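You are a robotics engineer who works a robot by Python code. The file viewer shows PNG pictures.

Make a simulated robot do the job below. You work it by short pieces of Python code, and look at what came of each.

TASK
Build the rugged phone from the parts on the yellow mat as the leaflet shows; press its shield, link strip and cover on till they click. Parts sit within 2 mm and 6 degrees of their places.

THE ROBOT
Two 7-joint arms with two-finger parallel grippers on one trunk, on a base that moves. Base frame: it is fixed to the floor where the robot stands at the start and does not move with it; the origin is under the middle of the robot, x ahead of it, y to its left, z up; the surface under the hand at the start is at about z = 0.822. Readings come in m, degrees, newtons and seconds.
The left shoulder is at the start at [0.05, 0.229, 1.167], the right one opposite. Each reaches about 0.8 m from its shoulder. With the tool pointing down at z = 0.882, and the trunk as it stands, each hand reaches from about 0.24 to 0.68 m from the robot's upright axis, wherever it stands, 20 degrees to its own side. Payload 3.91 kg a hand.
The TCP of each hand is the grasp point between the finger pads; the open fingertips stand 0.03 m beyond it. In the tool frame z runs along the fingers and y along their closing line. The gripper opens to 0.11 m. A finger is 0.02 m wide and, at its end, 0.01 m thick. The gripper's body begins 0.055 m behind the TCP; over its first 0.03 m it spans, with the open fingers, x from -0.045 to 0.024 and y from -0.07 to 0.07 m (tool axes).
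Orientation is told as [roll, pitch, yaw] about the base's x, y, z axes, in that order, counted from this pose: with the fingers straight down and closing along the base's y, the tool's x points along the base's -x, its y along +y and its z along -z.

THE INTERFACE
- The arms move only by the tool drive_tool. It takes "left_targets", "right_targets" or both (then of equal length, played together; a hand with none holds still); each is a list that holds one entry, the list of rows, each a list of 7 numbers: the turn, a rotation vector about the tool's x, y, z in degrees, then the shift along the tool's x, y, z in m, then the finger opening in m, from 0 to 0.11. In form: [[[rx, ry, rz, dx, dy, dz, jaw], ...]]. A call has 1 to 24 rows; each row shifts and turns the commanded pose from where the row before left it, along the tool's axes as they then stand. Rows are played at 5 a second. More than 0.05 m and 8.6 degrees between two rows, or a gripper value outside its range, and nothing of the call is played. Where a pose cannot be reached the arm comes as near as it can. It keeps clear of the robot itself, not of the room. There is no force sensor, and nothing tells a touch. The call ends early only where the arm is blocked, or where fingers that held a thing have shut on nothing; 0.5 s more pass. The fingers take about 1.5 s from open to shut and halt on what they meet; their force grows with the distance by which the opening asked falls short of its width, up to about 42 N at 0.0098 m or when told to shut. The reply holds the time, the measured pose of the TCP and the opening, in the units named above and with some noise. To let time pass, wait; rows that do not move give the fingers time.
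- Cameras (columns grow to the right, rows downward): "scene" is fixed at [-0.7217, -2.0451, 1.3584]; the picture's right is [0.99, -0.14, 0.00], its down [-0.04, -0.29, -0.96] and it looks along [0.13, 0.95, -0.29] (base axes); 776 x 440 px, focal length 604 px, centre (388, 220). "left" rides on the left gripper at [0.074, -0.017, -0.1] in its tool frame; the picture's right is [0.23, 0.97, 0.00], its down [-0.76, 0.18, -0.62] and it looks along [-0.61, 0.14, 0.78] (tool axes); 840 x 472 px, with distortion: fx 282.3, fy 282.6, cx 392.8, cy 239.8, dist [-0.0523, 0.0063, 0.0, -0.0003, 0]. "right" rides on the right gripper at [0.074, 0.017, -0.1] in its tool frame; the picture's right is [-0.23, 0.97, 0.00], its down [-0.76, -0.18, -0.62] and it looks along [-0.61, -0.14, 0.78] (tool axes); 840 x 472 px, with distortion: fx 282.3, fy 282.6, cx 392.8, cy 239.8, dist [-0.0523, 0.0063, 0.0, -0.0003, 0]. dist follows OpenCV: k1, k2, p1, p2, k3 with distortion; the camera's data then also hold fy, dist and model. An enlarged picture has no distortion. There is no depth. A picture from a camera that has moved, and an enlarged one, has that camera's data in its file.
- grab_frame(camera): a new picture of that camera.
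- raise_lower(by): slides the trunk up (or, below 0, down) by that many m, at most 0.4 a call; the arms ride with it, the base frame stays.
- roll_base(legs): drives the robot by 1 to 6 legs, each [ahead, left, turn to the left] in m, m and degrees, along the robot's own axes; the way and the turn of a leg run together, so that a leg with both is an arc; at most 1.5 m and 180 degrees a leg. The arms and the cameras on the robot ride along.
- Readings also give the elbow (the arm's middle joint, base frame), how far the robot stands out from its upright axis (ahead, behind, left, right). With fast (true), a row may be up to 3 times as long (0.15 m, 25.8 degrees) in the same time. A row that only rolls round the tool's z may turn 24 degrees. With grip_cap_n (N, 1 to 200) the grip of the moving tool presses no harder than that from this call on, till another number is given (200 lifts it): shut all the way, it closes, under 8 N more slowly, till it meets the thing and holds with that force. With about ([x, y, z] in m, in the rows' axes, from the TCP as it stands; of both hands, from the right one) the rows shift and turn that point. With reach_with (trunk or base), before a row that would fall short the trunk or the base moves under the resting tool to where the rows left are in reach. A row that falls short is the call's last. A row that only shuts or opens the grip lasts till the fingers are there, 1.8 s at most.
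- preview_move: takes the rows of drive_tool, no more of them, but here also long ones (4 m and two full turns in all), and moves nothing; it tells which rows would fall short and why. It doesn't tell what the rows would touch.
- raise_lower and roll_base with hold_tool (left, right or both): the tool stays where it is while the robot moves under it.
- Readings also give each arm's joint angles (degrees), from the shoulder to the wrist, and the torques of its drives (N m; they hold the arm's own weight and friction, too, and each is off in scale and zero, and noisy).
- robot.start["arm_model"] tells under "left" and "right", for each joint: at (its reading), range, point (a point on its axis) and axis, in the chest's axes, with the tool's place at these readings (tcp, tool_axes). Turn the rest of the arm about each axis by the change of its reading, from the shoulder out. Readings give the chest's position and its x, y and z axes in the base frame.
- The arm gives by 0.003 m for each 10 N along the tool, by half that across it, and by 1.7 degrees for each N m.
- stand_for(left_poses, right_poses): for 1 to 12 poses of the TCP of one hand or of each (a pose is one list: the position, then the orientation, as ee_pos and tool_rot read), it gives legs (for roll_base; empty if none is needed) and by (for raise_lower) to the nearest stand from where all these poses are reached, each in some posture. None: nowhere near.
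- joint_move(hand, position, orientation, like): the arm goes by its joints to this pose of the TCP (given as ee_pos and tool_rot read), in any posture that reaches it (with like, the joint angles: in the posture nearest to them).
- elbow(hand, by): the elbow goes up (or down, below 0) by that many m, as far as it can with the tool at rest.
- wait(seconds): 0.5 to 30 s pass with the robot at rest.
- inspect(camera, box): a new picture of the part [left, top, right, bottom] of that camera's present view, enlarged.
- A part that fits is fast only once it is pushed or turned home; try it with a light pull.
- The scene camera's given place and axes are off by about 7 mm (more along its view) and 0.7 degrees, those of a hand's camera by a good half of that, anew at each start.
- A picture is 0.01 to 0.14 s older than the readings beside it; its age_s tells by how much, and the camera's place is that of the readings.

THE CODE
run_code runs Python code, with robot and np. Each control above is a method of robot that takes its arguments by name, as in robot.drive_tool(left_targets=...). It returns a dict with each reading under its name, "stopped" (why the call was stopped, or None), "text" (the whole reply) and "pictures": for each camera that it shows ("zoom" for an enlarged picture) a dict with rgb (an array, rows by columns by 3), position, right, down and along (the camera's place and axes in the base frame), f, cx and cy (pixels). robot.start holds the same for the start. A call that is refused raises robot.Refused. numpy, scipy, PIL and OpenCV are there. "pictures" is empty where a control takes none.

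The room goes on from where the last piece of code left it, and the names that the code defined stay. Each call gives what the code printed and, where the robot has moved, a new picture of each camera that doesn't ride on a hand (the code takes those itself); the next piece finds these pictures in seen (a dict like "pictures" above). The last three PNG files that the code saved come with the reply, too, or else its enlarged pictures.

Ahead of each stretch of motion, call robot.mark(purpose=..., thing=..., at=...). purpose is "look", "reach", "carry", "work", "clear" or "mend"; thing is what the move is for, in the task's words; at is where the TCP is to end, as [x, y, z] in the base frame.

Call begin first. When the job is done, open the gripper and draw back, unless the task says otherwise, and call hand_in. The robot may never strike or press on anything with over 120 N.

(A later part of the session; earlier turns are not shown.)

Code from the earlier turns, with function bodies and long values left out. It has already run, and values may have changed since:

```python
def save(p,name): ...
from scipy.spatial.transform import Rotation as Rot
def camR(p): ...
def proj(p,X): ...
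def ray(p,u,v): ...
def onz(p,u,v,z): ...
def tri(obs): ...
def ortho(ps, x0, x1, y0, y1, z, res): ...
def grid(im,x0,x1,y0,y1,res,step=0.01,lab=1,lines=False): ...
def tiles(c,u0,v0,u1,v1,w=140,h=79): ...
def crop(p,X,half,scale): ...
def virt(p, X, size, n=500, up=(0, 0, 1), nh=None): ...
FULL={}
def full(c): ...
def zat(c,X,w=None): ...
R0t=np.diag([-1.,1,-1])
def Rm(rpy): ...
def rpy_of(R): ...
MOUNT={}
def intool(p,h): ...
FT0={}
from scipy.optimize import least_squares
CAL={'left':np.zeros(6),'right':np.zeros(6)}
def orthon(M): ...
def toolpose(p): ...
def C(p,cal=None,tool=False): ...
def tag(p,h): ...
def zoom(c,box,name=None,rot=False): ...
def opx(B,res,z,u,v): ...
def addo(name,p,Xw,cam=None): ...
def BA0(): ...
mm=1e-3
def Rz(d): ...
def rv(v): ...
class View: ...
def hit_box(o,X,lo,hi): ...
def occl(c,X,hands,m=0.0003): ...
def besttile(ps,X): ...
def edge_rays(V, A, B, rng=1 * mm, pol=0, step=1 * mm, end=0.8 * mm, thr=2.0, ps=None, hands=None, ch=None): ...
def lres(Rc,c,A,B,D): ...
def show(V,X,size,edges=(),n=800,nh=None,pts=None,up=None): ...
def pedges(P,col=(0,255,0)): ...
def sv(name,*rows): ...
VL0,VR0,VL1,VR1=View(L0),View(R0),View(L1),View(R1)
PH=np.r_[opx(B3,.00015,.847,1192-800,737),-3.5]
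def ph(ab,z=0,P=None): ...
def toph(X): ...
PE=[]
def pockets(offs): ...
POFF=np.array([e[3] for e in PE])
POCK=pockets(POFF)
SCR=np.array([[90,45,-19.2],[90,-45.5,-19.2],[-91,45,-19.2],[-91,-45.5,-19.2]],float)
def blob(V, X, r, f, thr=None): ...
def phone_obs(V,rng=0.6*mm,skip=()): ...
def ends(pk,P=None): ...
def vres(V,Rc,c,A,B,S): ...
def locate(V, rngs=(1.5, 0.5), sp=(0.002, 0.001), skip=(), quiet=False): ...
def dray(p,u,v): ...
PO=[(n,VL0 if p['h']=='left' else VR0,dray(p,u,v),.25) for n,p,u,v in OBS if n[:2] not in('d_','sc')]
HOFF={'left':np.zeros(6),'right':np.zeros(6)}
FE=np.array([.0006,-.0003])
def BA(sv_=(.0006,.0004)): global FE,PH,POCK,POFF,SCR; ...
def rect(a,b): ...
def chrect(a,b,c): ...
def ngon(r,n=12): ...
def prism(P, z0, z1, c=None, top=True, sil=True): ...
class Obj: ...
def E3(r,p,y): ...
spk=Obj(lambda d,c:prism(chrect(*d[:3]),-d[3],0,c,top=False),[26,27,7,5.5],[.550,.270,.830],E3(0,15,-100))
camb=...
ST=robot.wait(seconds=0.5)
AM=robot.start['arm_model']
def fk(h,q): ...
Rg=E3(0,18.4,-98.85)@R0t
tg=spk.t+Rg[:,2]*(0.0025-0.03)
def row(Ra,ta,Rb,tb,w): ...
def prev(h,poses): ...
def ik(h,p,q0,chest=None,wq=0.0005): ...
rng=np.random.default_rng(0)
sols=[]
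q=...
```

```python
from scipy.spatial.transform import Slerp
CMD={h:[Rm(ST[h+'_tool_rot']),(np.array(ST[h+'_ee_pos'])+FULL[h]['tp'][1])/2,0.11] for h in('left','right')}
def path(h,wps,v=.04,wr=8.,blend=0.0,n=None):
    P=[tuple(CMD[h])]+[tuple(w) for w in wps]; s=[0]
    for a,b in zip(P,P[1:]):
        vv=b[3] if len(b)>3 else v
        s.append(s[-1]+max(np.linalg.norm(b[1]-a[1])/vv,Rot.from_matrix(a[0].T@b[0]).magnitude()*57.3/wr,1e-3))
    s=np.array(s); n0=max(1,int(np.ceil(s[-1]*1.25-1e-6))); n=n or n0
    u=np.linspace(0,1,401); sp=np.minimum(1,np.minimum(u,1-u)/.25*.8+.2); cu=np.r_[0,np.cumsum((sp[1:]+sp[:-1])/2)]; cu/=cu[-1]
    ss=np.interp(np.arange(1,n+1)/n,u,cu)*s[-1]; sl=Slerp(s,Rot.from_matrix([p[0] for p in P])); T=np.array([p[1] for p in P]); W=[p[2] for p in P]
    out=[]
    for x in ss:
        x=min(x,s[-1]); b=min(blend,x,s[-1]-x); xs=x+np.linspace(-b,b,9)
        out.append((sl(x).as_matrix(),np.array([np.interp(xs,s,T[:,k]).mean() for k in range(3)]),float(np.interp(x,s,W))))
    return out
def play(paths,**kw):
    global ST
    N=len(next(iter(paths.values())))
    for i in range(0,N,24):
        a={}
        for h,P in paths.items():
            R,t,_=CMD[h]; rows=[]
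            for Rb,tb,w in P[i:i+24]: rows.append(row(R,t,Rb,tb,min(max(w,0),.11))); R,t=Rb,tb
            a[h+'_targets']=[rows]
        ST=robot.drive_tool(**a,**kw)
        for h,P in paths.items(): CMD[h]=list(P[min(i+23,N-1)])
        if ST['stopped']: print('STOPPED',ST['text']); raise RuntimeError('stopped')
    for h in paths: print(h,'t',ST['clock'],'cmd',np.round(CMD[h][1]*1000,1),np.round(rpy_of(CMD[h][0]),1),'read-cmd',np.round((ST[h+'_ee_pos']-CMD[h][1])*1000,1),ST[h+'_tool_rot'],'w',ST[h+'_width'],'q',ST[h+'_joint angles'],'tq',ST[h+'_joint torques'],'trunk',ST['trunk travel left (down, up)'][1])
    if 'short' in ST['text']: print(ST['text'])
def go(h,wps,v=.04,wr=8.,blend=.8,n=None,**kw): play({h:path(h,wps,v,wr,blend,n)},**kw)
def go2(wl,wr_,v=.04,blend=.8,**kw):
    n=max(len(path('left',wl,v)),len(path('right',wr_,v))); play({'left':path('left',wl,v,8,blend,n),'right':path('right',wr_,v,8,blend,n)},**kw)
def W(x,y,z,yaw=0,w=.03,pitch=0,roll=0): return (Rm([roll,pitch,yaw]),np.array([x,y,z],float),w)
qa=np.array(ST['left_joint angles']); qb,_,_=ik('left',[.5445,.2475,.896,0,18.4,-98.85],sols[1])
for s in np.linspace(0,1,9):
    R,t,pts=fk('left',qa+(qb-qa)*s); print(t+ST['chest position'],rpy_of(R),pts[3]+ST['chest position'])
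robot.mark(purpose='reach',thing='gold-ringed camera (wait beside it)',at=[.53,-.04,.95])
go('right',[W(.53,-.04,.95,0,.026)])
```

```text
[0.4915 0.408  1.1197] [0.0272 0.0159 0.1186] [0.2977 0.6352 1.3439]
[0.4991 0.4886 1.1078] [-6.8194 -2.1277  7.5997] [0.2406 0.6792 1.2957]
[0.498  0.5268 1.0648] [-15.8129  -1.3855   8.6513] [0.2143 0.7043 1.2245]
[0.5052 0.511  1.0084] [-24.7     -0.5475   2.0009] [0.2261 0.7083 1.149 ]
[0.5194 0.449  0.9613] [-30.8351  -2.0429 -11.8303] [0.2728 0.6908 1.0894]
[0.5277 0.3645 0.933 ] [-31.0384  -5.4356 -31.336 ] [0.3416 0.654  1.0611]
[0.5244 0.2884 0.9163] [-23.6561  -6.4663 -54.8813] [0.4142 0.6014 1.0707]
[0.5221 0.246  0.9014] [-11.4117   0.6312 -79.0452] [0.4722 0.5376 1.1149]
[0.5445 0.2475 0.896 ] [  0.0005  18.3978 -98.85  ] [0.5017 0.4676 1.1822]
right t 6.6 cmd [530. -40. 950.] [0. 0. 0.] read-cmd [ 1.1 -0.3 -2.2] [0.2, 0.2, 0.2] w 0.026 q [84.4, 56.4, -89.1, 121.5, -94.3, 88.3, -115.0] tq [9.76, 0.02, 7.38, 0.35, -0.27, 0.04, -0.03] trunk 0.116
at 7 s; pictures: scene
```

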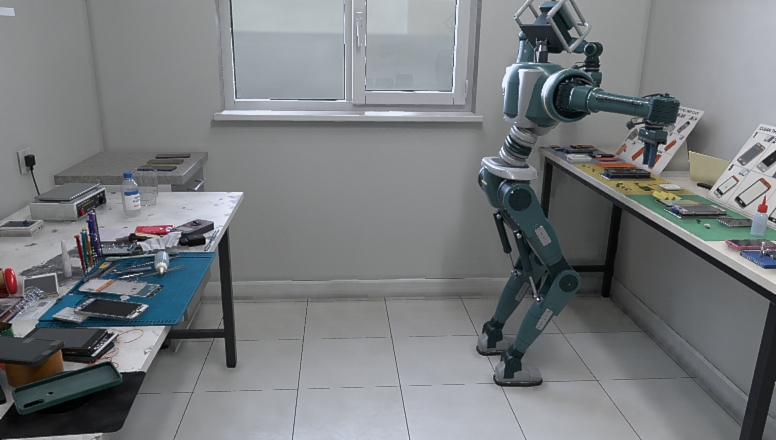

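```python
def readpose(h): return Rm(ST[h+'_tool_rot']),np.array(ST[h+'_ee_pos'])
def snap(h,pts,loc=True,skip=(),quiet=False,rngs=(3,1.5,.5)):
    # tiles covering the given world points (and the phone)
    full(h); p=tag(FULL[h],h); q=C(p); X=[np.array(x,float) for x in pts]
    if loc: X+=[ph([a,b]) for a in np.linspace(-80,80,9) for b in(-35,-12,12,35)]+[ph(s[:2],s[2]) for s in SCR]
    X=[x for x in X if (x-q['position'])@q['along']>.02]
    uv=proj(q,np.array(X)); uv=uv[(uv[:,0]>-10)&(uv[:,0]<850)&(uv[:,1]>-10)&(uv[:,1]<482)]
    cells={(int(np.clip((u+a)//117,0,6)),int(np.clip((v+b)//60,0,7))) for u,v in uv for a in(-8,8) for b in(-8,8)}
    tl=[]
    for i,j in sorted(cells):
        u=int(np.clip(i*117-11,0,700)); v=int(np.clip(j*60-9,0,393)); tl.append(zoom(h,[u,v,u+140,v+79]))
    V=View(tl); V.full=p; V.cmd=[np.copy(x) for x in CMD[h]]; V.q=ST[h+'_joint angles']
    tc=p['position']-V.R@np.array([.074,-.017 if h=='left' else .017,-.1])
    V.t=(tc+ST[h+'_ee_pos'])/2; V.d=HOFF[h].copy(); o='left' if h=='right' else 'right'
    V.others=[readpose(o)+(ST[o+'_width'],)]; V.pe=[]; V.sc=[]
    if loc: locate(V,rngs,skip=skip,quiet=quiet)
    return V
def around(X,r=.015): return [np.array(X)+[a,b,0] for a in(-r,0,r) for b in(-r,0,r)]
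def tips(h):
    R,t=readpose(h); w=ST[h+'_width']; return [t+R@[a,b*(w/2+.004),.03] for a in(-.012,0,.012) for b in(-1,-.5,0,.5,1)]
VR2=snap('right',tips('right')+[(x,y,.825) for x in np.arange(.45,.71,.02) for y in np.arange(-.06,.09,.02)]+around(spk.t)+around((.635,.28,.83))+around((.69,.265,.824)))
zoom('scene',[610,100,720,180],'b.png')
pre=tg-Rg[:,2]*.10
qb,_,_=ik('left',list(pre)+[0,18.4,-98.85],sols[1]); print(qb)
robot.mark(purpose='reach',thing='speaker',at=[float(x) for x in tg])
ST=robot.joint_move(hand='left',position=[float(x) for x in pre],orientation=[0,18.4,-98.85],like=[float(x) for x in qb]); print(ST['text'])
CMD['left']=[Rg,pre,.11]
full('left'); sv('a.png',[FULL['left']['rgb'][::-1,::-1]],[VR2.full['rgb'][::-1,::-1]])
```

```text
right n 217 2 med 0.021 d [ 0.04 -0.42  1.72 -1.61  1.04  0.25]
[ 103.3843   13.137  -110.5112  104.2587   95.3129  -88.2754  -10.9569]
Traceback (most recent call last):
  File "code23", line 27, in <module>
    ST=robot.joint_move(hand='left',position=[float(x) for x in pre],orientation=[0,18.4,-98.85],like=[float(x) for x in qb]); print(ST['text'])
Refused: it found no way there; nothing moved
at 7 s; pictures: scene, b.png
```

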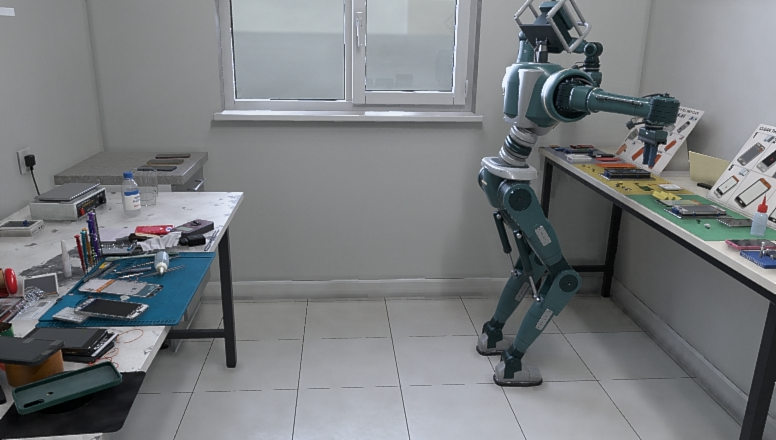

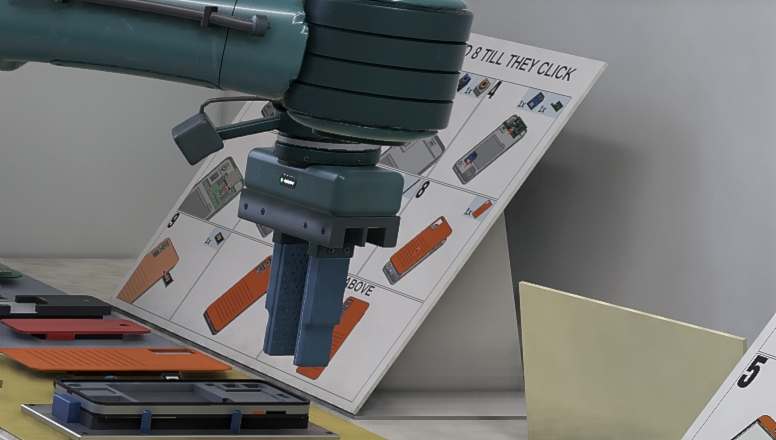

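```python
def dev(h,qa,qb):
    P=np.array([fk(h,qa+(qb-qa)*s)[1] for s in np.linspace(0,1,21)]); d=P[-1]-P[0]; s=np.clip((P-P[0])@d/(d@d),0,1)
    tilt=max(np.degrees(np.arccos(-fk(h,qa+(qb-qa)*s)[0][2,2])) for s in np.linspace(0.05,.95,11))
    return np.linalg.norm(P-P[0]-s[:,None]*d,axis=1).max(),min(P[0,2],P[-1,2])-P[:,2].min(),tilt
for p in [list(pre)+[0,18.4,-98.85],list(tg-Rg[:,2]*.06)+[0,18.4,-98.85],[.54,.26,.95,0,10,-98.85],[.54,.27,.93,0,0,-90],[.53,.30,.95,0,0,-60],[.52,.33,.97,0,0,-50]]:
    qb,e,_=ik('left',p,sols[1]); print(np.round(p,3),np.round(qb),dev('left',qa,qb))
```

```text
[  0.542   0.229   0.953   0.     18.4   -98.85 ] [ 103.   13. -111.  104.   95.  -88.  -11.] (np.float64(0.12615421639384317), np.float64(0.0007139436212952599), np.float64(36.562098049542115))
[  0.544   0.242   0.915   0.     18.4   -98.85 ] [  97.   15. -111.  104.   89.  -88.  -11.] (np.float64(0.14109954769262323), np.float64(0.0004697067436276736), np.float64(33.574492280192324))
[  0.54   0.26   0.95   0.    10.   -98.85] [ 100.   25. -107.  111.   92.  -85.  -14.] (np.float64(0.1276657208307329), np.float64(0.0), np.float64(31.73146108302922))
[  0.54   0.27   0.93   0.     0.   -90.  ] [  91.   34. -100.  114.   87.  -81.  -10.] (np.float64(0.13752776879623824), np.float64(0.0), np.float64(28.220517535613876))
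[  0.53   0.3    0.95   0.     0.   -60.  ] [  94.   41. -100.  119.   89.  -82.   18.] (np.float64(0.1302303922109349), np.float64(0.0), np.float64(26.068418174440314))
[  0.52   0.33   0.97   0.     0.   -50.  ] [ 97.  47. -99. 123.  92. -84.  25.] (np.float64(0.12518696735266233), np.float64(0.0), np.float64(23.79836532688716))
at 7 s; pictures: none, as the robot has not moved
```

```python
for p in [list(pre)+[0,18.4,-98.85],list(tg-Rg[:,2]*.06)+[0,18.4,-98.85],list(tg-Rg[:,2]*.03)+[0,18.4,-98.85],[.54,.26,.95,0,10,-98.85],[.54,.27,.93,0,0,-90],[.53,.30,.95,0,0,-60],[.517,.16,.88,0,0,-3.5],[.58,.176,.88,0,0,-3.5],[.63,.198,.88,0,0,-3.5],[.68,.265,.853,0,0,0],list(tg)+[0,-18.4,81.15]]:
    print('L',np.round(p,3),robot.stand_for(left_poses=[[float(x) for x in p]])['text'].replace('\n',' '),'|',prev('left',[p]))
for p in [[.652,.163,.88,0,0,-3.5],[.695,.265,.853,0,0,-5]]: print(prev('left',[p]))
print(prev('right',[list(tg)+[0,18.4,-98.85],[.517,.16,.88,0,0,-3.5],[.494,.336,.86,0,0,0],[.592,.301,.86,0,0,5],[.695,.265,.853,0,0,-5],[.63,.375,.86,0,0,-3.5]]))
```

```text
L [  0.542   0.229   0.953   0.     18.4   -98.85 ] legs: [] by: 0.0 | left hand would fall short: row 1 (row 1: joint 1, 2 at its end (1 is at the shoulder); short by 0.108 m and 43.0 degrees; another posture of the arm reaches the last pose; with reach_with the robot looks for a place from which the rows are in reach)
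L [  0.544   0.242   0.915   0.     18.4   -98.85 ] legs: [] by: 0.0 | left hand would fall short: row 1 (row 1: joint 1, 2 at its end (1 is at the shoulder); short by 0.115 m and 43.0 degrees; another posture of the arm reaches the last pose; with reach_with the robot looks for a place from which the rows are in reach)
L [  0.545   0.251   0.886   0.     18.4   -98.85 ] legs: [] by: 0.0 | left hand would fall short: row 1 (row 1: joint 1, 2 at its end (1 is at the shoulder); short by 0.123 m and 43.0 degrees; another posture of the arm reaches the last pose; with reach_with the robot looks for a place from which the rows are in reach)
L [  0.54   0.26   0.95   0.    10.   -98.85] legs: [] by: 0.0 | left hand would fall short: row 1 (row 1: joint 1, 2 at its end (1 is at the shoulder); short by 0.063 m and 27.0 degrees; another posture of the arm reaches the last pose; with reach_with the robot looks for a place from which the rows are in reach)
L [  0.54   0.27   0.93   0.     0.   -90.  ] legs: [] by: 0.0 | left hand would fall short: row 1 (row 1: joint 1, 2 at its end (1 is at the shoulder); short by 0.036 m and 13.0 degrees; another posture of the arm reaches the last pose; with reach_with the robot looks for a place from which the rows are in reach)
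L [  0.53   0.3    0.95   0.     0.   -60.  ] legs: [] by: 0.0 | every row is in reach
L [ 0.517  0.16   0.88   0.     0.    -3.5  ] legs: [] by: 0.0 | left hand would fall short: row 1 (row 1: joint 1, 2 at its end (1 is at the shoulder); short by 0.157 m and 2.0 degrees; another posture of the arm reaches the last pose; with reach_with the robot looks for a place from which the rows are in reach)
L [ 0.58   0.176  0.88   0.     0.    -3.5  ] legs: [] by: 0.0 | left hand would fall short: row 1 (row 1: joint 1, 2 at its end (1 is at the shoulder); short by 0.157 m and 2.0 degrees; another posture of the arm reaches the last pose; with reach_with the robot looks for a place from which the rows are in reach)
L [ 0.63   0.198  0.88   0.     0.    -3.5  ] legs: [] by: 0.0 | left hand would fall short: row 1 (row 1: joint 1, 2 at its end (1 is at the shoulder); short by 0.156 m and 2.0 degrees; another posture of the arm reaches the last pose; with reach_with the robot looks for a place from which the rows are in reach)
L [0.68  0.265 0.853 0.    0.    0.   ] legs: [[0.075, 0.0, 0.0]] by: 0.0 | left hand would fall short: row 1 (row 1: joint 1, 2 at its end (1 is at the shoulder); short by 0.147 m and 0.0 degrees; another posture of the arm reaches the last pose; with reach_with the robot looks for a place from which the rows are in reach)
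L [  0.547   0.26    0.858   0.    -18.4    81.15 ] legs: [] by: 0.0 | left hand would fall short: row 1 (row 1: joint 1, 2 at its end (1 is at the shoulder); short by 0.123 m and 33.0 degrees; another posture of the arm reaches the last pose; with reach_with the robot looks for a place from which the rows are in reach)
left hand would fall short: row 1 (row 1: joint 1, 2 at its end (1 is at the shoulder); short by 0.195 m and 2.0 degrees; another posture of the arm reaches the last pose; with reach_with the robot looks for a place from which the rows are in reach)
left hand would fall short: row 1 (row 1: joint 1, 2 at its end (1 is at the shoulder); short by 0.157 m and 2.0 degrees; another posture of the arm reaches the last pose; with reach_with the robot looks for a place from which the rows are in reach)
right hand would fall short: row 6 (row 6: joint 2 at its end (1 is at the shoulder); short by 0.09 m and 1.0 degrees; no clear posture reaches the last pose from here; it does with the base 0.1 m ahead and 0.0 to the left; it does with the tool turned by [30.0, -2.0, 0.0] degrees about the base axes; with reach_with the robot looks for a place from which the rows are in reach)
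at 7 s; pictures: scene
```

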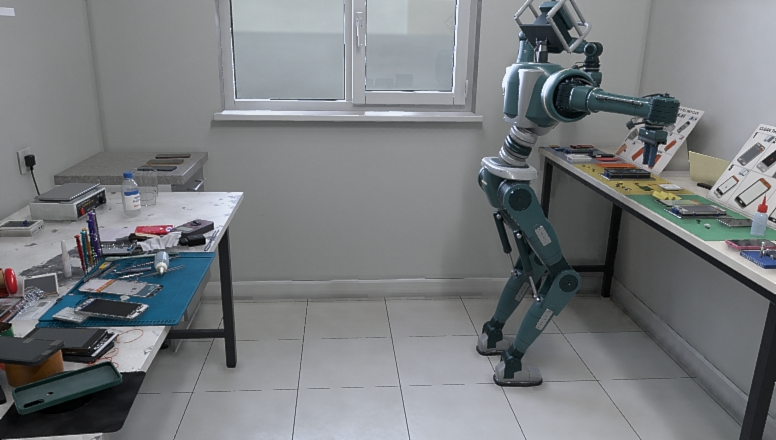

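```python
robot.mark(purpose='reach',thing='speaker',at=[float(x) for x in tg])
for p in [[.54,.255,.95,0,10,-98.85],[.54,.27,.95,0,0,-90],[.53,.30,.96,0,0,-60],[.52,.33,.99,0,0,-45]]:
    qb,e,_=ik('left',p,sols[1])
    try:
        ST=robot.joint_move(hand='left',position=p[:3],orientation=p[3:],like=[float(x) for x in qb]); print(p,ST['text'])
        CMD['left']=[Rm(p[3:]),np.array(p[:3]),.11]; break
    except robot.Refused as e: print(p,e)
full('left'); sv('a.png',[FULL['left']['rgb'][::-1,::-1]],[VR2.full['rgb'][::-1,::-1]])
```

```text
[0.54, 0.255, 0.95, 0, 10, -98.85] it found no way there; nothing moved
[0.54, 0.27, 0.95, 0, 0, -90] clock: 11.2
left_ee_pos: [0.5402, 0.2714, 0.9499]
left_tool_rot: [-0.1, 0.1, -89.9]
left_width: 0.1101
left_joint angles: [91.6, 34.6, -96.9, 113.9, 88.8, -84.0, -10.9]
left_joint torques: [12.1, 0.28, 6.11, 0.1, 0.09, -0.04, -0.01]
left_elbow: [0.4658, 0.5619, 1.1715]
right_ee_pos: [0.5313, -0.0404, 0.948]
right_tool_rot: [0.1, 0.2, 0.2]
right_width: 0.026
right_joint angles: [84.4, 56.4, -89.1, 121.4, -94.4, 88.3, -114.9]
right_joint torques: [9.52, -0.23, 7.58, 0.55, -0.16, 0.04, 0.02]
right_elbow: [0.3863, -0.306, 1.1533]
trunk travel left (down, up): [-0.387, 0.116]
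robot x, y, heading: [0.1499, 0.1683, 0.1]
stands out: [0.461, 0.295, 0.449, 0.535]
chest position: [0.1495, 0.1706, 1.1676]
chest axes: [[1.0, 0.0026, 0.0], [-0.0026, 1.0, 0.0], [0.0, 0.0, 1.0]]
at 11 s; pictures: scene, a.png
```

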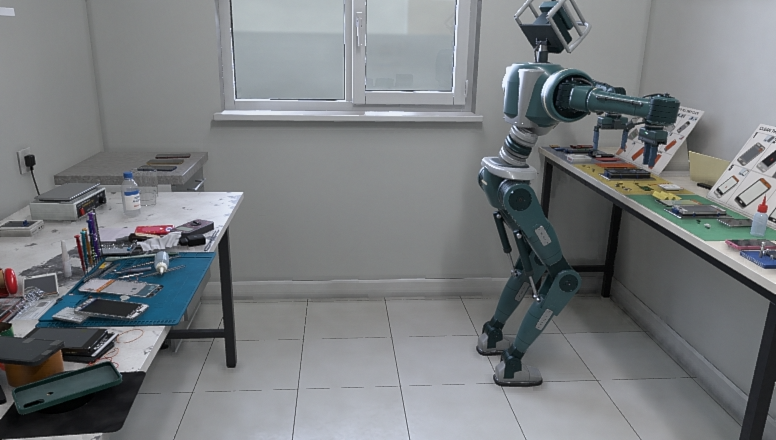

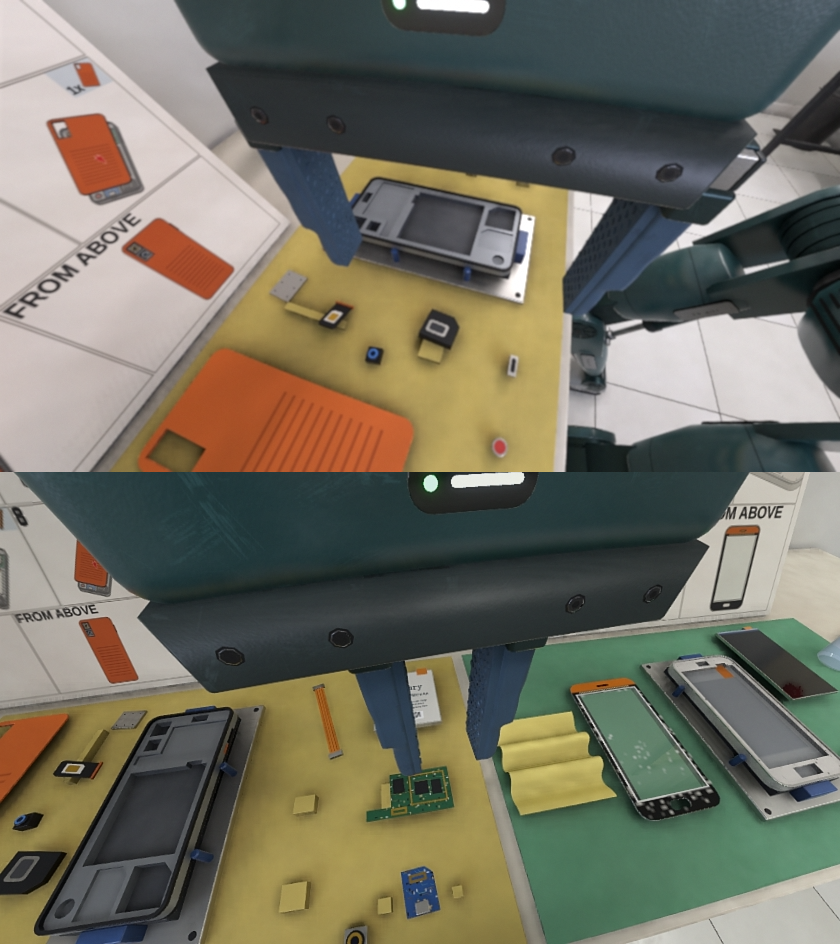

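```python
VL2=snap('left',tips('left')+around(spk.t)+around((.635,.28,.83))+around((.69,.265,.824))+around(camb.t)+around((.492,.287,.832))+around((.494,.336,.832)))
VL0.t=(np.array([0.3425,0.2385,1.1199])+np.array([0.2678+.074,0.2197+.017,1.1203]))/2; VR0.t=(np.array([0.41,-0.0709,1.1212])+np.array([0.3382+.074,-0.0538-.017,1.1201]))/2
VL1.t=np.array([.4906,.4079,1.1196]); VR1.t=np.array([.5602,.0994,1.1205])
VS=[VL0,VR0,VL1,VR1,VR2,VL2]
FV=[View([FT0['left',1],FT0['left',-1]]),View([FT0['right',1],FT0['right',-1]]),VR2]
def fedges(w,fe):
    hw=.01+fe[1]; E=[]
    for s in(1,-1):
        y=s*(w/2+fe[0]); E+=[([hw,y,.03],[-hw,y,.03]),([hw,y,.03],[hw,y+s*.003,.03]),([-hw,y,.03],[-hw,y,.0255])]
    return np.array(E)
def tcam(h,cal=None):
    c=(cal or CAL)[h]; return MOUNT[h][1]@rv(c[:3]).T,MOUNT[h][0]+c[3:]
def finger_obs(V,rng=.6):
    R,t=V.tool(); V.fe=[]; cy=tcam(V.h)[1][1]
    for j,(a,b) in enumerate(fedges(V.w,FE)):
        if j%3!=1 and (a[1]-cy)*np.sign(a[1])<.012: continue
        V.fe+=[(j,d) for d in edge_rays(V,R@a+t,R@b+t,rng*mm,hands=[],step=(2 if j%3==0 else .4)*mm,end=(2 if j%3==0 else .9)*mm)]
for V in FV: finger_obs(V)
def BA(sv_=(.001,.0007),verbose=True):
    global PH,POFF,POCK,SCR,FE,PX
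    names=sorted({o[0] for o in PO}); X0=[]
    for m in names:
        A=np.zeros((3,3)); b=np.zeros(3)
        for n,V,d,_ in PO:
            if n==m: Rc,c=V.cam(); w=d@Rc; M=np.eye(3)-np.outer(w,w); A+=M; b+=M@c
        X0.append(np.linalg.solve(A,b))
    blocks=[CAL['left'],CAL['right'],HOFF['left'],HOFF['right'],FE,PH*[1,1,1,.01],POFF*mm,SCR[:,:2].ravel()*mm,[SCR[0,2]*mm],np.ravel(X0),np.ravel([V.d for V in VS])]
    cut=np.cumsum([len(b) for b in blocks])[:-1]; off0=np.array([e[3] for e in PE])
    def f(x):
        cl,cr,hl,hr,fe,P,of,sc,sz,X,D=np.split(x,cut); cal={'left':cl,'right':cr}; ho={'left':hl,'right':hr}; P=P*[1,1,1,100]
        A,B=ends(pockets(of/mm),P); S=ph(sc.reshape(4,2)/mm,sz[0]/mm,P); X=dict(zip(names,X.reshape(-1,3))); r=[]; pr=[]; cams={}
        for V,d in zip(VS,D.reshape(-1,6)):
            cams[V]=V.cam(cal,d); r+=vres(V,*cams[V],A,B,S); e=d-ho[V.h]; pr+=list(e[:3]/sv_[0])+list(e[3:]/sv_[1])
        for n,V,d,s in PO:
            Rc,c=cams[V]; y=Rc@(X[n]-c); r+=list((y-d*(y@d))/(s*mm))
        for V in FV:
            E=fedges(V.w,fe); j=np.array([e[0] for e in V.fe]); r+=list(lres(*tcam(V.h,cal),E[j,0],E[j,1],np.array([e[1] for e in V.fe]))/(.2*mm))
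        for h in cal: pr+=list(cal[h][:3]/0.006)+list(cal[h][3:]/0.004)+list(ho[h][:3]/.0015)+list(ho[h][3:]/.0004)
        pr+=[(fe[0]-.0004)/.0004,fe[1]/.0005]+list((of/mm-off0)/1.0)
        z=np.array([X[n][2] for n in names if n.startswith('m_')]); pr+=list((z-z.mean())/.0002)
        r=np.array(r); return np.r_[np.sign(r)*np.sqrt(4*np.log1p(r*r/4)),pr]
    s=least_squares(f,np.concatenate(blocks),x_scale=.001,max_nfev=15)
    cl,cr,hl,hr,FE,P,of,sc,sz,X,D=np.split(s.x,cut); CAL['left'],CAL['right']=cl,cr; HOFF['left'],HOFF['right']=hl,hr
    PH=P*[1,1,1,100]; POFF=of/mm; POCK=pockets(POFF); SCR=np.c_[sc.reshape(4,2),np.full(4,sz[0])]/mm
    sd=np.split(np.sqrt(np.diag(np.linalg.pinv(s.jac.T@s.jac))),cut)
    print('cost',s.cost,len(s.fun)); 
    for i,h in enumerate(CAL): print(h,'cal',np.round(CAL[h]*1000,2),'sd',np.round(sd[i]*1000,2),'off',np.round(HOFF[h]*1000,2))
    print('FE',FE*1000,'PH',PH,sd[5]*1000,'scr',SCR[0],'bat',np.ptp(POCK['bat'],axis=0))
    for V,d in zip(VS,D.reshape(-1,6)):
        V.d=d
        if verbose: print(V.h,V.t,np.round(d*1000,2))
    PX=dict(zip(names,X.reshape(-1,3))); print('mat',PX['m_NL'])
BA()
print(prev('left',[list(tg-Rg[:,2]*.03)+[0,18.4,-98.85],list(tg)+[0,18.4,-98.85],[.546,.26,.9,0,18.4,-98.85],[.517,.16,.88,0,0,-3.5],[.494,.336,.86,0,0,0],[.652,.163,.92,0,0,-3.5],[.652,.163,.88,0,0,-3.5],[.695,.265,.853,0,0,-5],[.63,.375,.86,0,0,-3.5],[.635,.265,.858,0,-20,80],[.625,.11,.875,0,0,87]]))
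def fdraw(R,t,w): return [(R@a+t,R@b+t,(255,255,0)) for a,b in fedges(w,FE)]
R,t=VR2.tool(); sv('a.png',[show(VR2,t+R[:,2]*.03,.06,fdraw(R,t,VR2.w),900,600,pts=np.array([e[1] for e in VR2.fe]))])
```

```text
left n 197 2 med 0.016 d [-1.96  0.98 -1.83  0.16  0.15  0.22]
cost 77.61448813529032 1416
left cal [ 6.9  -6.36 -1.27  0.56  5.93  1.71] sd [0.91 0.9  1.07 0.19 0.2  0.26] off [-0.1   0.72 -0.7   0.29 -0.02 -0.12]
right cal [-4.67 -1.54  7.16 -1.1  -1.99  0.56] sd [1.54 1.66 1.11 0.26 0.27 0.31] off [-0.39  0.03  1.24 -0.28  0.02  0.12]
FE [ 0.8104 -0.2742] PH [ 0.5801  0.1757  0.8469 -3.5016] [0.6103 0.5131 0.6784 0.6892] scr [ 90.8962  44.941  -18.9828] bat [71.9211 62.4812]
left [0.3422 0.2376 1.1201] [ 0.08  1.12 -0.51  0.76 -0.01 -0.09]
right [ 0.4111 -0.0708  1.1206] [-0.43  0.98  1.99 -0.1  -0.24  0.14]
left [0.4906 0.4079 1.1196] [-0.02  0.4  -1.09  0.08  0.41 -0.11]
right [0.5602 0.0994 1.1205] [-1.31 -0.82  1.29 -0.99  0.01  0.5 ]
right [ 0.5315 -0.0406  0.9485] [ 0.41 -0.04  0.98 -0.63  0.37  0.11]
left [0.5395 0.2713 0.95  ] [-0.4   0.96 -0.83  0.9  -0.53 -0.55]
mat [0.4639 0.4366 0.8212]
every row is in reach
at 11 s; pictures: scene, a.png
```

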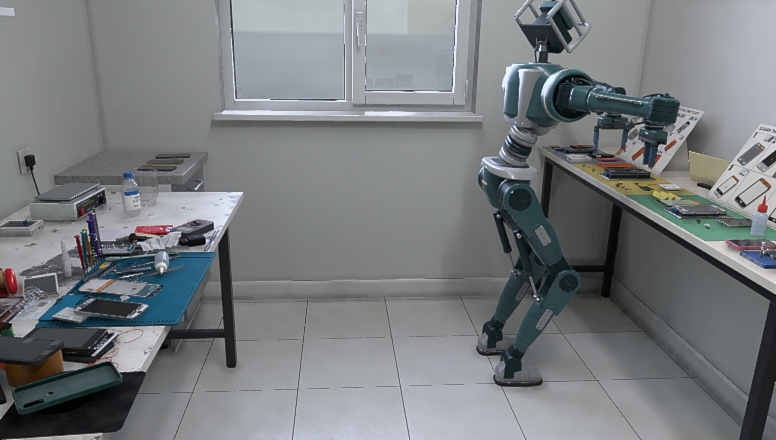

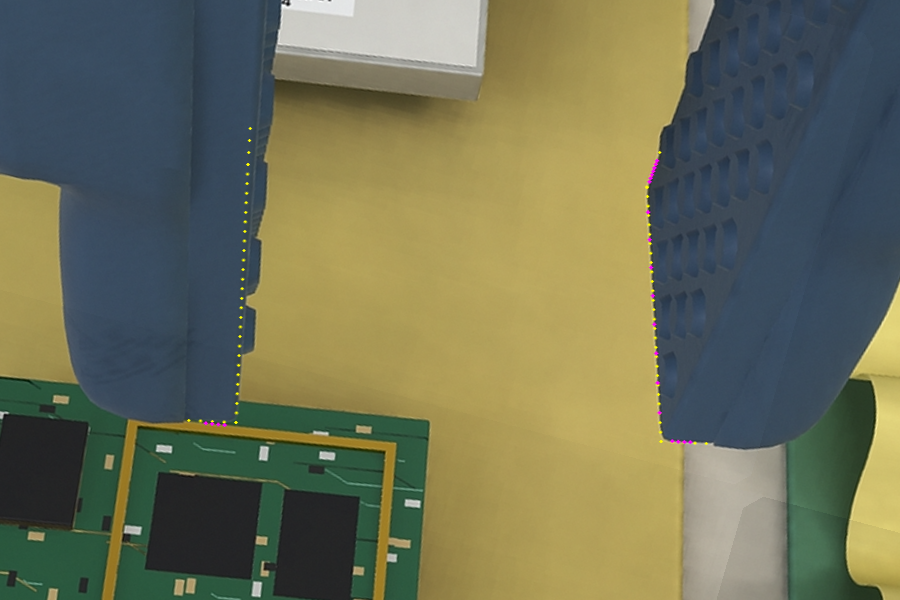

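```python
spk.fit(VS,(1.5,.6,.4),sd=1)
def rimE(d,c):
    a,b,h,wd=d; E=[]
    for s in(1,-1):
        E+=[(np.array([-60,s*b/2,h]),np.array([60,s*b/2,h]),s*c[1]<b/2-20),(np.array([s*a/2,-28,h]),np.array([s*a/2,28,h]),s*c[0]<a/2-20)]
        zi=h if s*c[1]>b/2 else 0; E+=[(np.array([-60,s*(b/2-wd),zi]),np.array([60,s*(b/2-wd),zi]),True)]
        zi=h if s*c[0]>a/2 else 0; E+=[(np.array([s*(a/2-wd),-28,zi]),np.array([s*(a/2-wd),28,zi]),True)]
    return E
rim=Obj(rimE,[164,78.5,1.5,2.3],PH[:3],Rz(PH[3])); rim.fit(VS,(.8,.5,.3),sr=(1e-5,)*3,st=(.001,.001,1e-6),sd=1); print(toph(rim.t))
for k,d0 in(('spk',5.9),('bat',6.3),('gold',6.3),('blue',6),('ear',4),('main',2),('sub',1.5)):
    P=POCK[k]
    def m(d,c,P=P):
        E=[]
        for i in range(len(P)):
            a,b=P[i],P[(i+1)%len(P)]; n=np.array([-(b-a)[1],(b-a)[0]]); n/=np.linalg.norm(n); sl=n@(c[:2]-a)/c[2]
            E.append((np.r_[a,-d[0]],np.r_[b,-d[0]],.25<sl<1.1))
        return E
    o=Obj(m,[d0],PH[:3],Rz(PH[3])); o.fit(VS,(.5,.3),sr=(1e-6,)*3,st=(1e-6,)*3,sd=1,thr=.8,quiet=True); print(k,'depth',o.dims)
def sync(V):
    R,t=V.tool(); h=V.h; print('seen-cmd',np.round((t-CMD[h][1])*1000,2),np.round(Rot.from_matrix(R@CMD[h][0].T).as_rotvec(degrees=True),2)); CMD[h][0],CMD[h][1]=R,t
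sync(VL2)
Rg=spk.R@R0t
def grasp_pose(o,depth,dx=0,Rg=None):
    Rg=o.R@R0t if Rg is None else Rg
    return Rg,o.t+Rg[:,2]*(depth*mm-.03)-Rg[:,0]*dx*mm
Rg,tg=grasp_pose(spk,2.5)
go('left',[(Rg,tg-Rg[:,2]*.03,.045),(Rg,tg-Rg[:,2]*.012,.036)],n=7)
VL3=snap('left',tips('left')+around(spk.t)); finger_obs(VL3); FV.append(VL3); VS.append(VL3); BA(); sync(VL3)
spk.fit(VS,(.6,.4),sd=1)
VR=snap('right',tips('left')+around(spk.t))
R,t=VL3.tool(); sv('a.png',[show(V,spk.t+[0,0,.005],.07,fdraw(R,t,VL3.w)+spk.draw(V),800) for V in(VL3,VR)])
```

```text
t [548.64 268.56 831.33] rpy [ -0.16  18.41 -98.79] dims [25.73 26.71  6.91  5.83] n 435 med 0.047 sd [0.12 0.13 0.07] [0.01 0.02 0.03]
t [579.84 175.34 846.91] rpy [-0.  -0.  -3.5] dims [161.75  77.88   2.36   2.07] n 435 med 0.03 sd [0. 0. 0.] [0.01 0.01 0.  ]
[-0.275  -0.3662  0.0001]
spk depth [5.9891]
bat depth [5.9685]
gold depth [5.9793]
blue depth [5.9702]
ear depth [3.5034]
main depth [2.1038]
sub depth [1.8165]
seen-cmd [ 0.36  0.77 -0.5 ] [0.06 0.07 0.14]
left t 13.0 cmd [546.8 256.2 868.8] [ -0.2  18.4 -98.8] read-cmd [-1.1 -0.2 -0.8] [0.1, 18.2, -98.9] w 0.0363 q [87.5, 18.0, -109.0, 103.0, 79.1, -89.2, -11.9] tq [12.37, 0.55, 5.33, 0.53, -0.17, -0.21, -0.02] trunk 0.116
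left n 31 1 med 0.013 d [ 0.05  0.68 -0.26 -0.3  -0.16 -1.06]
cost 80.52809414417331 1478
left cal [ 7.17 -6.4  -1.    0.48  6.03  1.9 ] sd [0.84 0.86 0.99 0.17 0.17 0.22] off [ 0.07  0.64 -0.69  0.28 -0.04 -0.18]
right cal [-4.15 -1.64  7.5  -1.2  -1.89  0.79] sd [1.49 1.65 1.07 0.24 0.26 0.25] off [-0.01  0.03  1.29 -0.27  0.04  0.18]
FE [ 0.7304 -0.2813] PH [ 0.5803  0.1757  0.8469 -3.5147] [0.5676 0.4978 0.6075 0.6698] scr [ 90.8932  44.9297 -18.9793] bat [71.9085 62.466 ]
left [0.3422 0.2376 1.1201] [ 0.3   1.05 -0.47  0.89 -0.03 -0.05]
right [ 0.4111 -0.0708  1.1206] [ 0.01  0.99  2.06 -0.08 -0.17  0.25]
left [0.4906 0.4079 1.1196] [ 0.18  0.31 -1.    0.2   0.33 -0.07]
right [0.5602 0.0994 1.1205] [-0.9  -0.88  1.36 -0.97  0.01  0.6 ]
right [ 0.5315 -0.0406  0.9485] [ 0.86 -0.01  1.03 -0.62  0.39  0.26]
left [0.5395 0.2713 0.95  ] [-0.28  0.67 -0.78  1.05 -0.49 -0.42]
left [0.5457 0.2551 0.8683] [ 0.13  0.82 -0.81 -0.18 -0.07 -0.77]
mat [0.4642 0.4365 0.8212]
seen-cmd [-1.31 -1.15 -1.32] [-0.1  -0.13 -0.01]
t [548.78 268.5  831.35] rpy [ -0.47  18.41 -98.84] dims [25.71 26.78  6.99  5.82] n 503 med 0.055 sd [0.12 0.13 0.07] [0.01 0.02 0.03]
right n 217 2 med 0.021 d [ 0.87 -0.06  0.83 -0.56  0.46  0.17]
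at 13 s; pictures: scene, a.png
```

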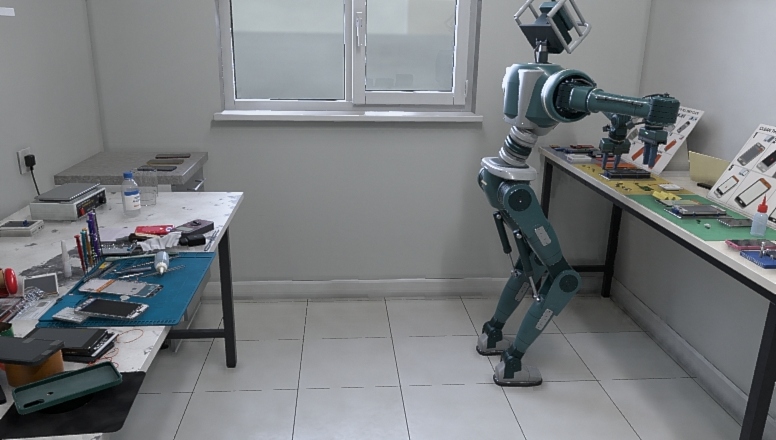

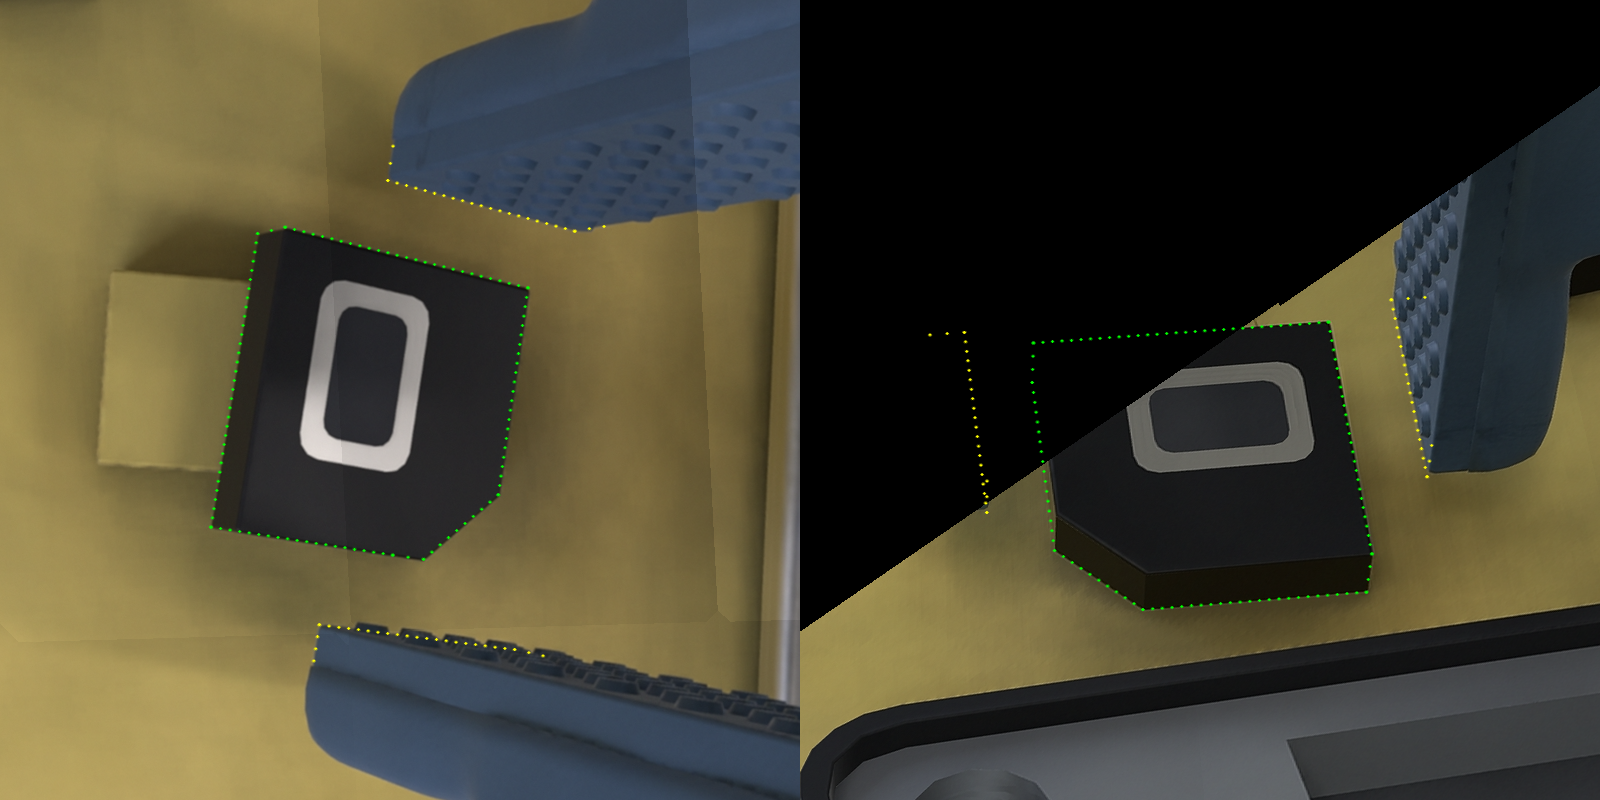

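```python
import copy
def rel(o,V):
    R,t=V.tool(); p=R.T@(o.t-t)/mm-[0,0,30]; e=Rot.from_matrix(R0t@R.T@o.R).as_euler('xyz',degrees=True)
    print('part in hand: fwd %.2f left %.2f top above tips %.2f'%(-p[0],p[1],-p[2]),'rpy',np.round(e,2)); return R.T@o.R,R.T@(o.t-t)
spk.fit([VL3,VR],(.6,.3),sr=(.01,.01,.01),sd=.2); rel(spk,VL3)
Rg,tg=grasp_pose(spk,2.3)
go('left',[(Rg,tg,.036)],n=3)
V=snap('left',tips('left')+around(spk.t)); VR=snap('right',tips('left')+around(spk.t))
def locate_on(V,objs,rngs=(2,1,.4),sp=(.001,.001)):
    A0,B0=ends(POCK); S=[ph(s[:2],s[2]) for s in SCR]
    for g in rngs:
        ob=[]
        for o in objs:
            A,B,ok=o.edges(V.cam()[1]); ps=V.pics()
            for a,b,k in zip(A,B,ok):
                if k: ob+=[(a,b,d) for d in edge_rays(V,a,b,g*mm,ps=ps,thr=3)]
        a,b,D=[np.array(x) for x in zip(*ob)]
        s=least_squares(lambda d:np.r_[lres(*V.cam(None,d),a,b,D)/(.1*mm),vres(V,*V.cam(None,d),A0,B0,S),(d-HOFF[V.h])[:3]/sp[0],d[3:]/sp[1]],V.d,x_scale=.001,loss='soft_l1' if g>.7 else 'cauchy'); V.d=s.x
    print('on objs n',len(D),'med',round(np.median(abs(s.fun))*.1,3),'d',np.round(V.d*1000,2))
locate_on(V,[spk]); sync(V); rel(spk,V)
R,t=V.tool(); sv('a.png',[show(U,spk.t+[0,0,.005],.07,fdraw(R,t,V.w)+spk.draw(U),800) for U in(V,VR)])
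```

```text
t [548.69 268.42 831.44] rpy [ -0.22  18.22 -98.77] dims [25.8  26.86  7.08  5.79] n 135 med 0.02 sd [0.24 0.2  0.11] [0.02 0.02 0.08]
part in hand: fwd -1.64 left 1.10 top above tips -8.52 rpy [-0.2  -0.11 -0.02]
left t 13.9 cmd [547.5 259.8 857.7] [ -0.2  18.2 -98.8] read-cmd [0.9 0.6 0.6] [0.1, 18.2, -98.9] w 0.0363 q [86.8, 18.4, -109.6, 102.3, 78.1, -88.4, -12.6] tq [12.29, 0.3, 5.3, 0.36, -0.12, -0.25, 0.02] trunk 0.116
left n 0 1 med 0.005 d [-0.03 -0.16  0.1   0.37  0.08  0.26]
right n 217 2 med 0.02 d [ 0.83 -0.14  0.83 -0.58  0.39  0.16]
on objs n 75 med 0.013 d [ 0.3   1.01 -0.99  0.51  0.2   0.4 ]
seen-cmd [ 0.84 -0.49  1.87] [ 0.06 -0.15 -0.07]
part in hand: fwd 0.29 left -0.97 top above tips 0.42 rpy [-0.15 -0.08  0.02]
at 14 s; pictures: scene, a.png
```

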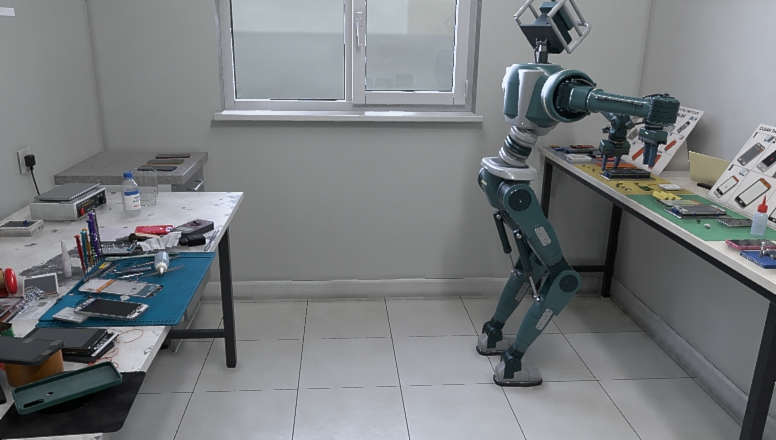

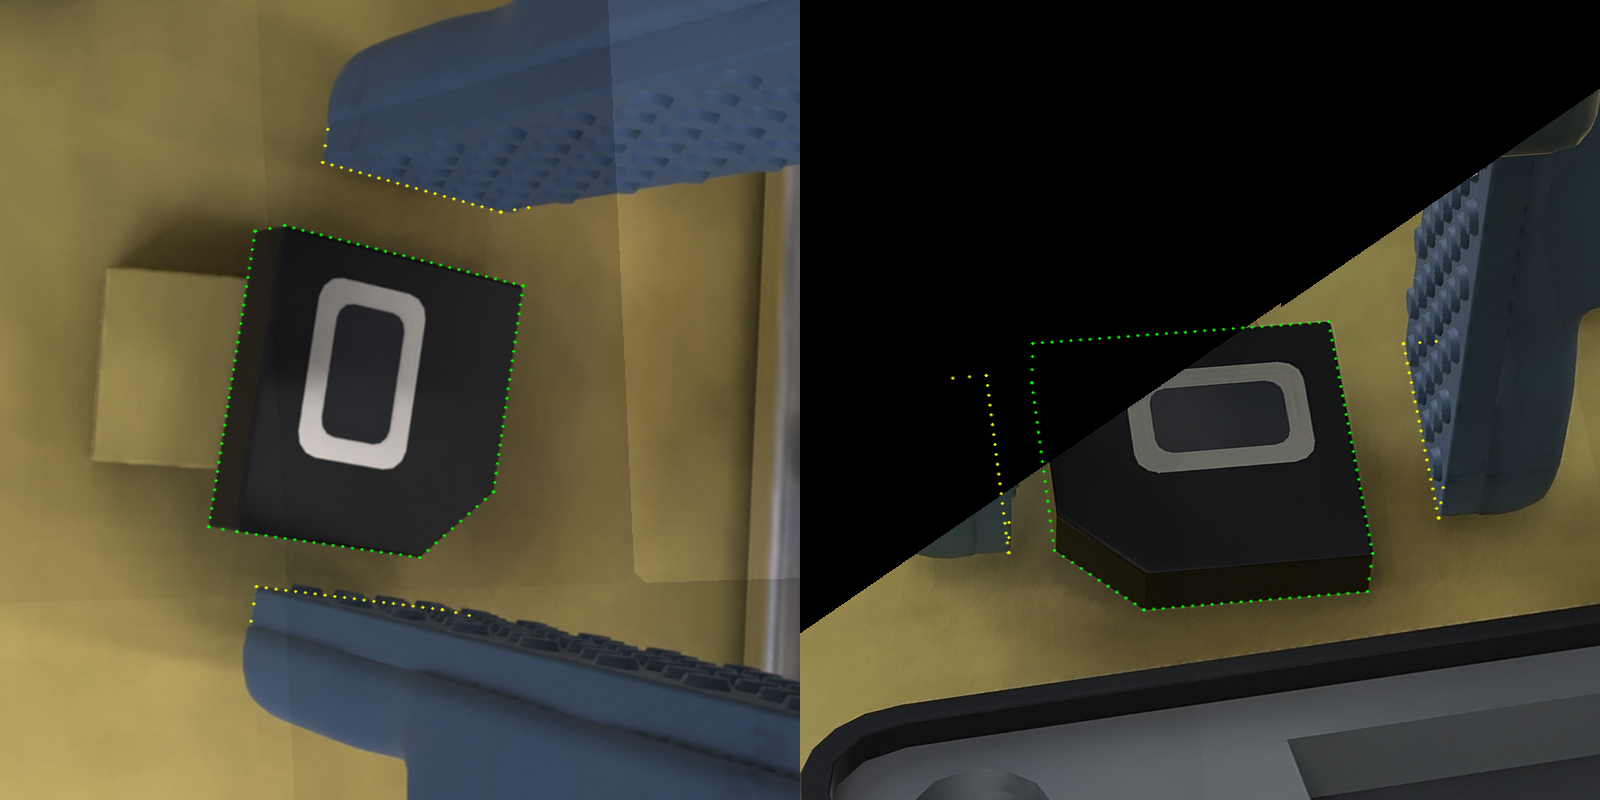

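```python
for i in range(2):
    ST=robot.wait(seconds=.7)
    V=snap('left',tips('left')+around(spk.t),loc=False); locate_on(V,[spk]); sync(V); rel(spk,V); print(ST['left_joint angles'],ST['left_joint torques'],ST['left_ee_pos'],ST['chest position'])
for q in ([87.5, 18.0, -109.0, 103.0, 79.1, -89.2, -11.9],[86.8, 18.4, -109.6, 102.3, 78.1, -88.4, -12.6],ST['left_joint angles'],VL2.q):
    print(Rz(.149)@fk('left',q)[1]+[.1493,.1702,1.1672])
print(VL3.tool()[1],V.tool()[1],VL2.tool()[1])
```

```text
on objs n 75 med 0.009 d [ 0.19  0.61 -0.27  0.52  0.26  0.42]
seen-cmd [-0.08 -0.    0.03] [-0.02 -0.02  0.07]
part in hand: fwd 0.27 left -0.90 top above tips 0.39 rpy [-0.15 -0.06 -0.05]
[86.8, 18.4, -109.6, 102.4, 78.1, -88.4, -12.5] [12.61, -0.32, 5.17, 0.96, -0.04, -0.32, 0.03] [0.5483, 0.2603, 0.8583] [0.1502, 0.1705, 1.1656]
on objs n 75 med 0.01 d [ 0.18  0.6  -0.25  0.5   0.24  0.36]
seen-cmd [ 0.03 -0.03  0.04] [-0.   -0.01 -0.  ]
part in hand: fwd 0.27 left -0.94 top above tips 0.34 rpy [-0.16 -0.06 -0.06]
[86.8, 18.4, -109.6, 102.4, 78.1, -88.4, -12.5] [12.23, -0.18, 5.37, 0.78, -0.1, -0.32, 0.05] [0.5484, 0.2603, 0.8584] [0.1502, 0.1705, 1.1656]
[0.5451 0.2552 0.8688]
[0.5485 0.2593 0.8611]
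[0.548  0.2591 0.8612]
[0.5404 0.2706 0.9504]
[0.5455 0.2551 0.8675] [0.5483 0.2593 0.8597] [0.5405 0.2708 0.9496]
at 15 s; pictures: scene, 313_zoom.png, 314_zoom.png, 315_zoom.png
```

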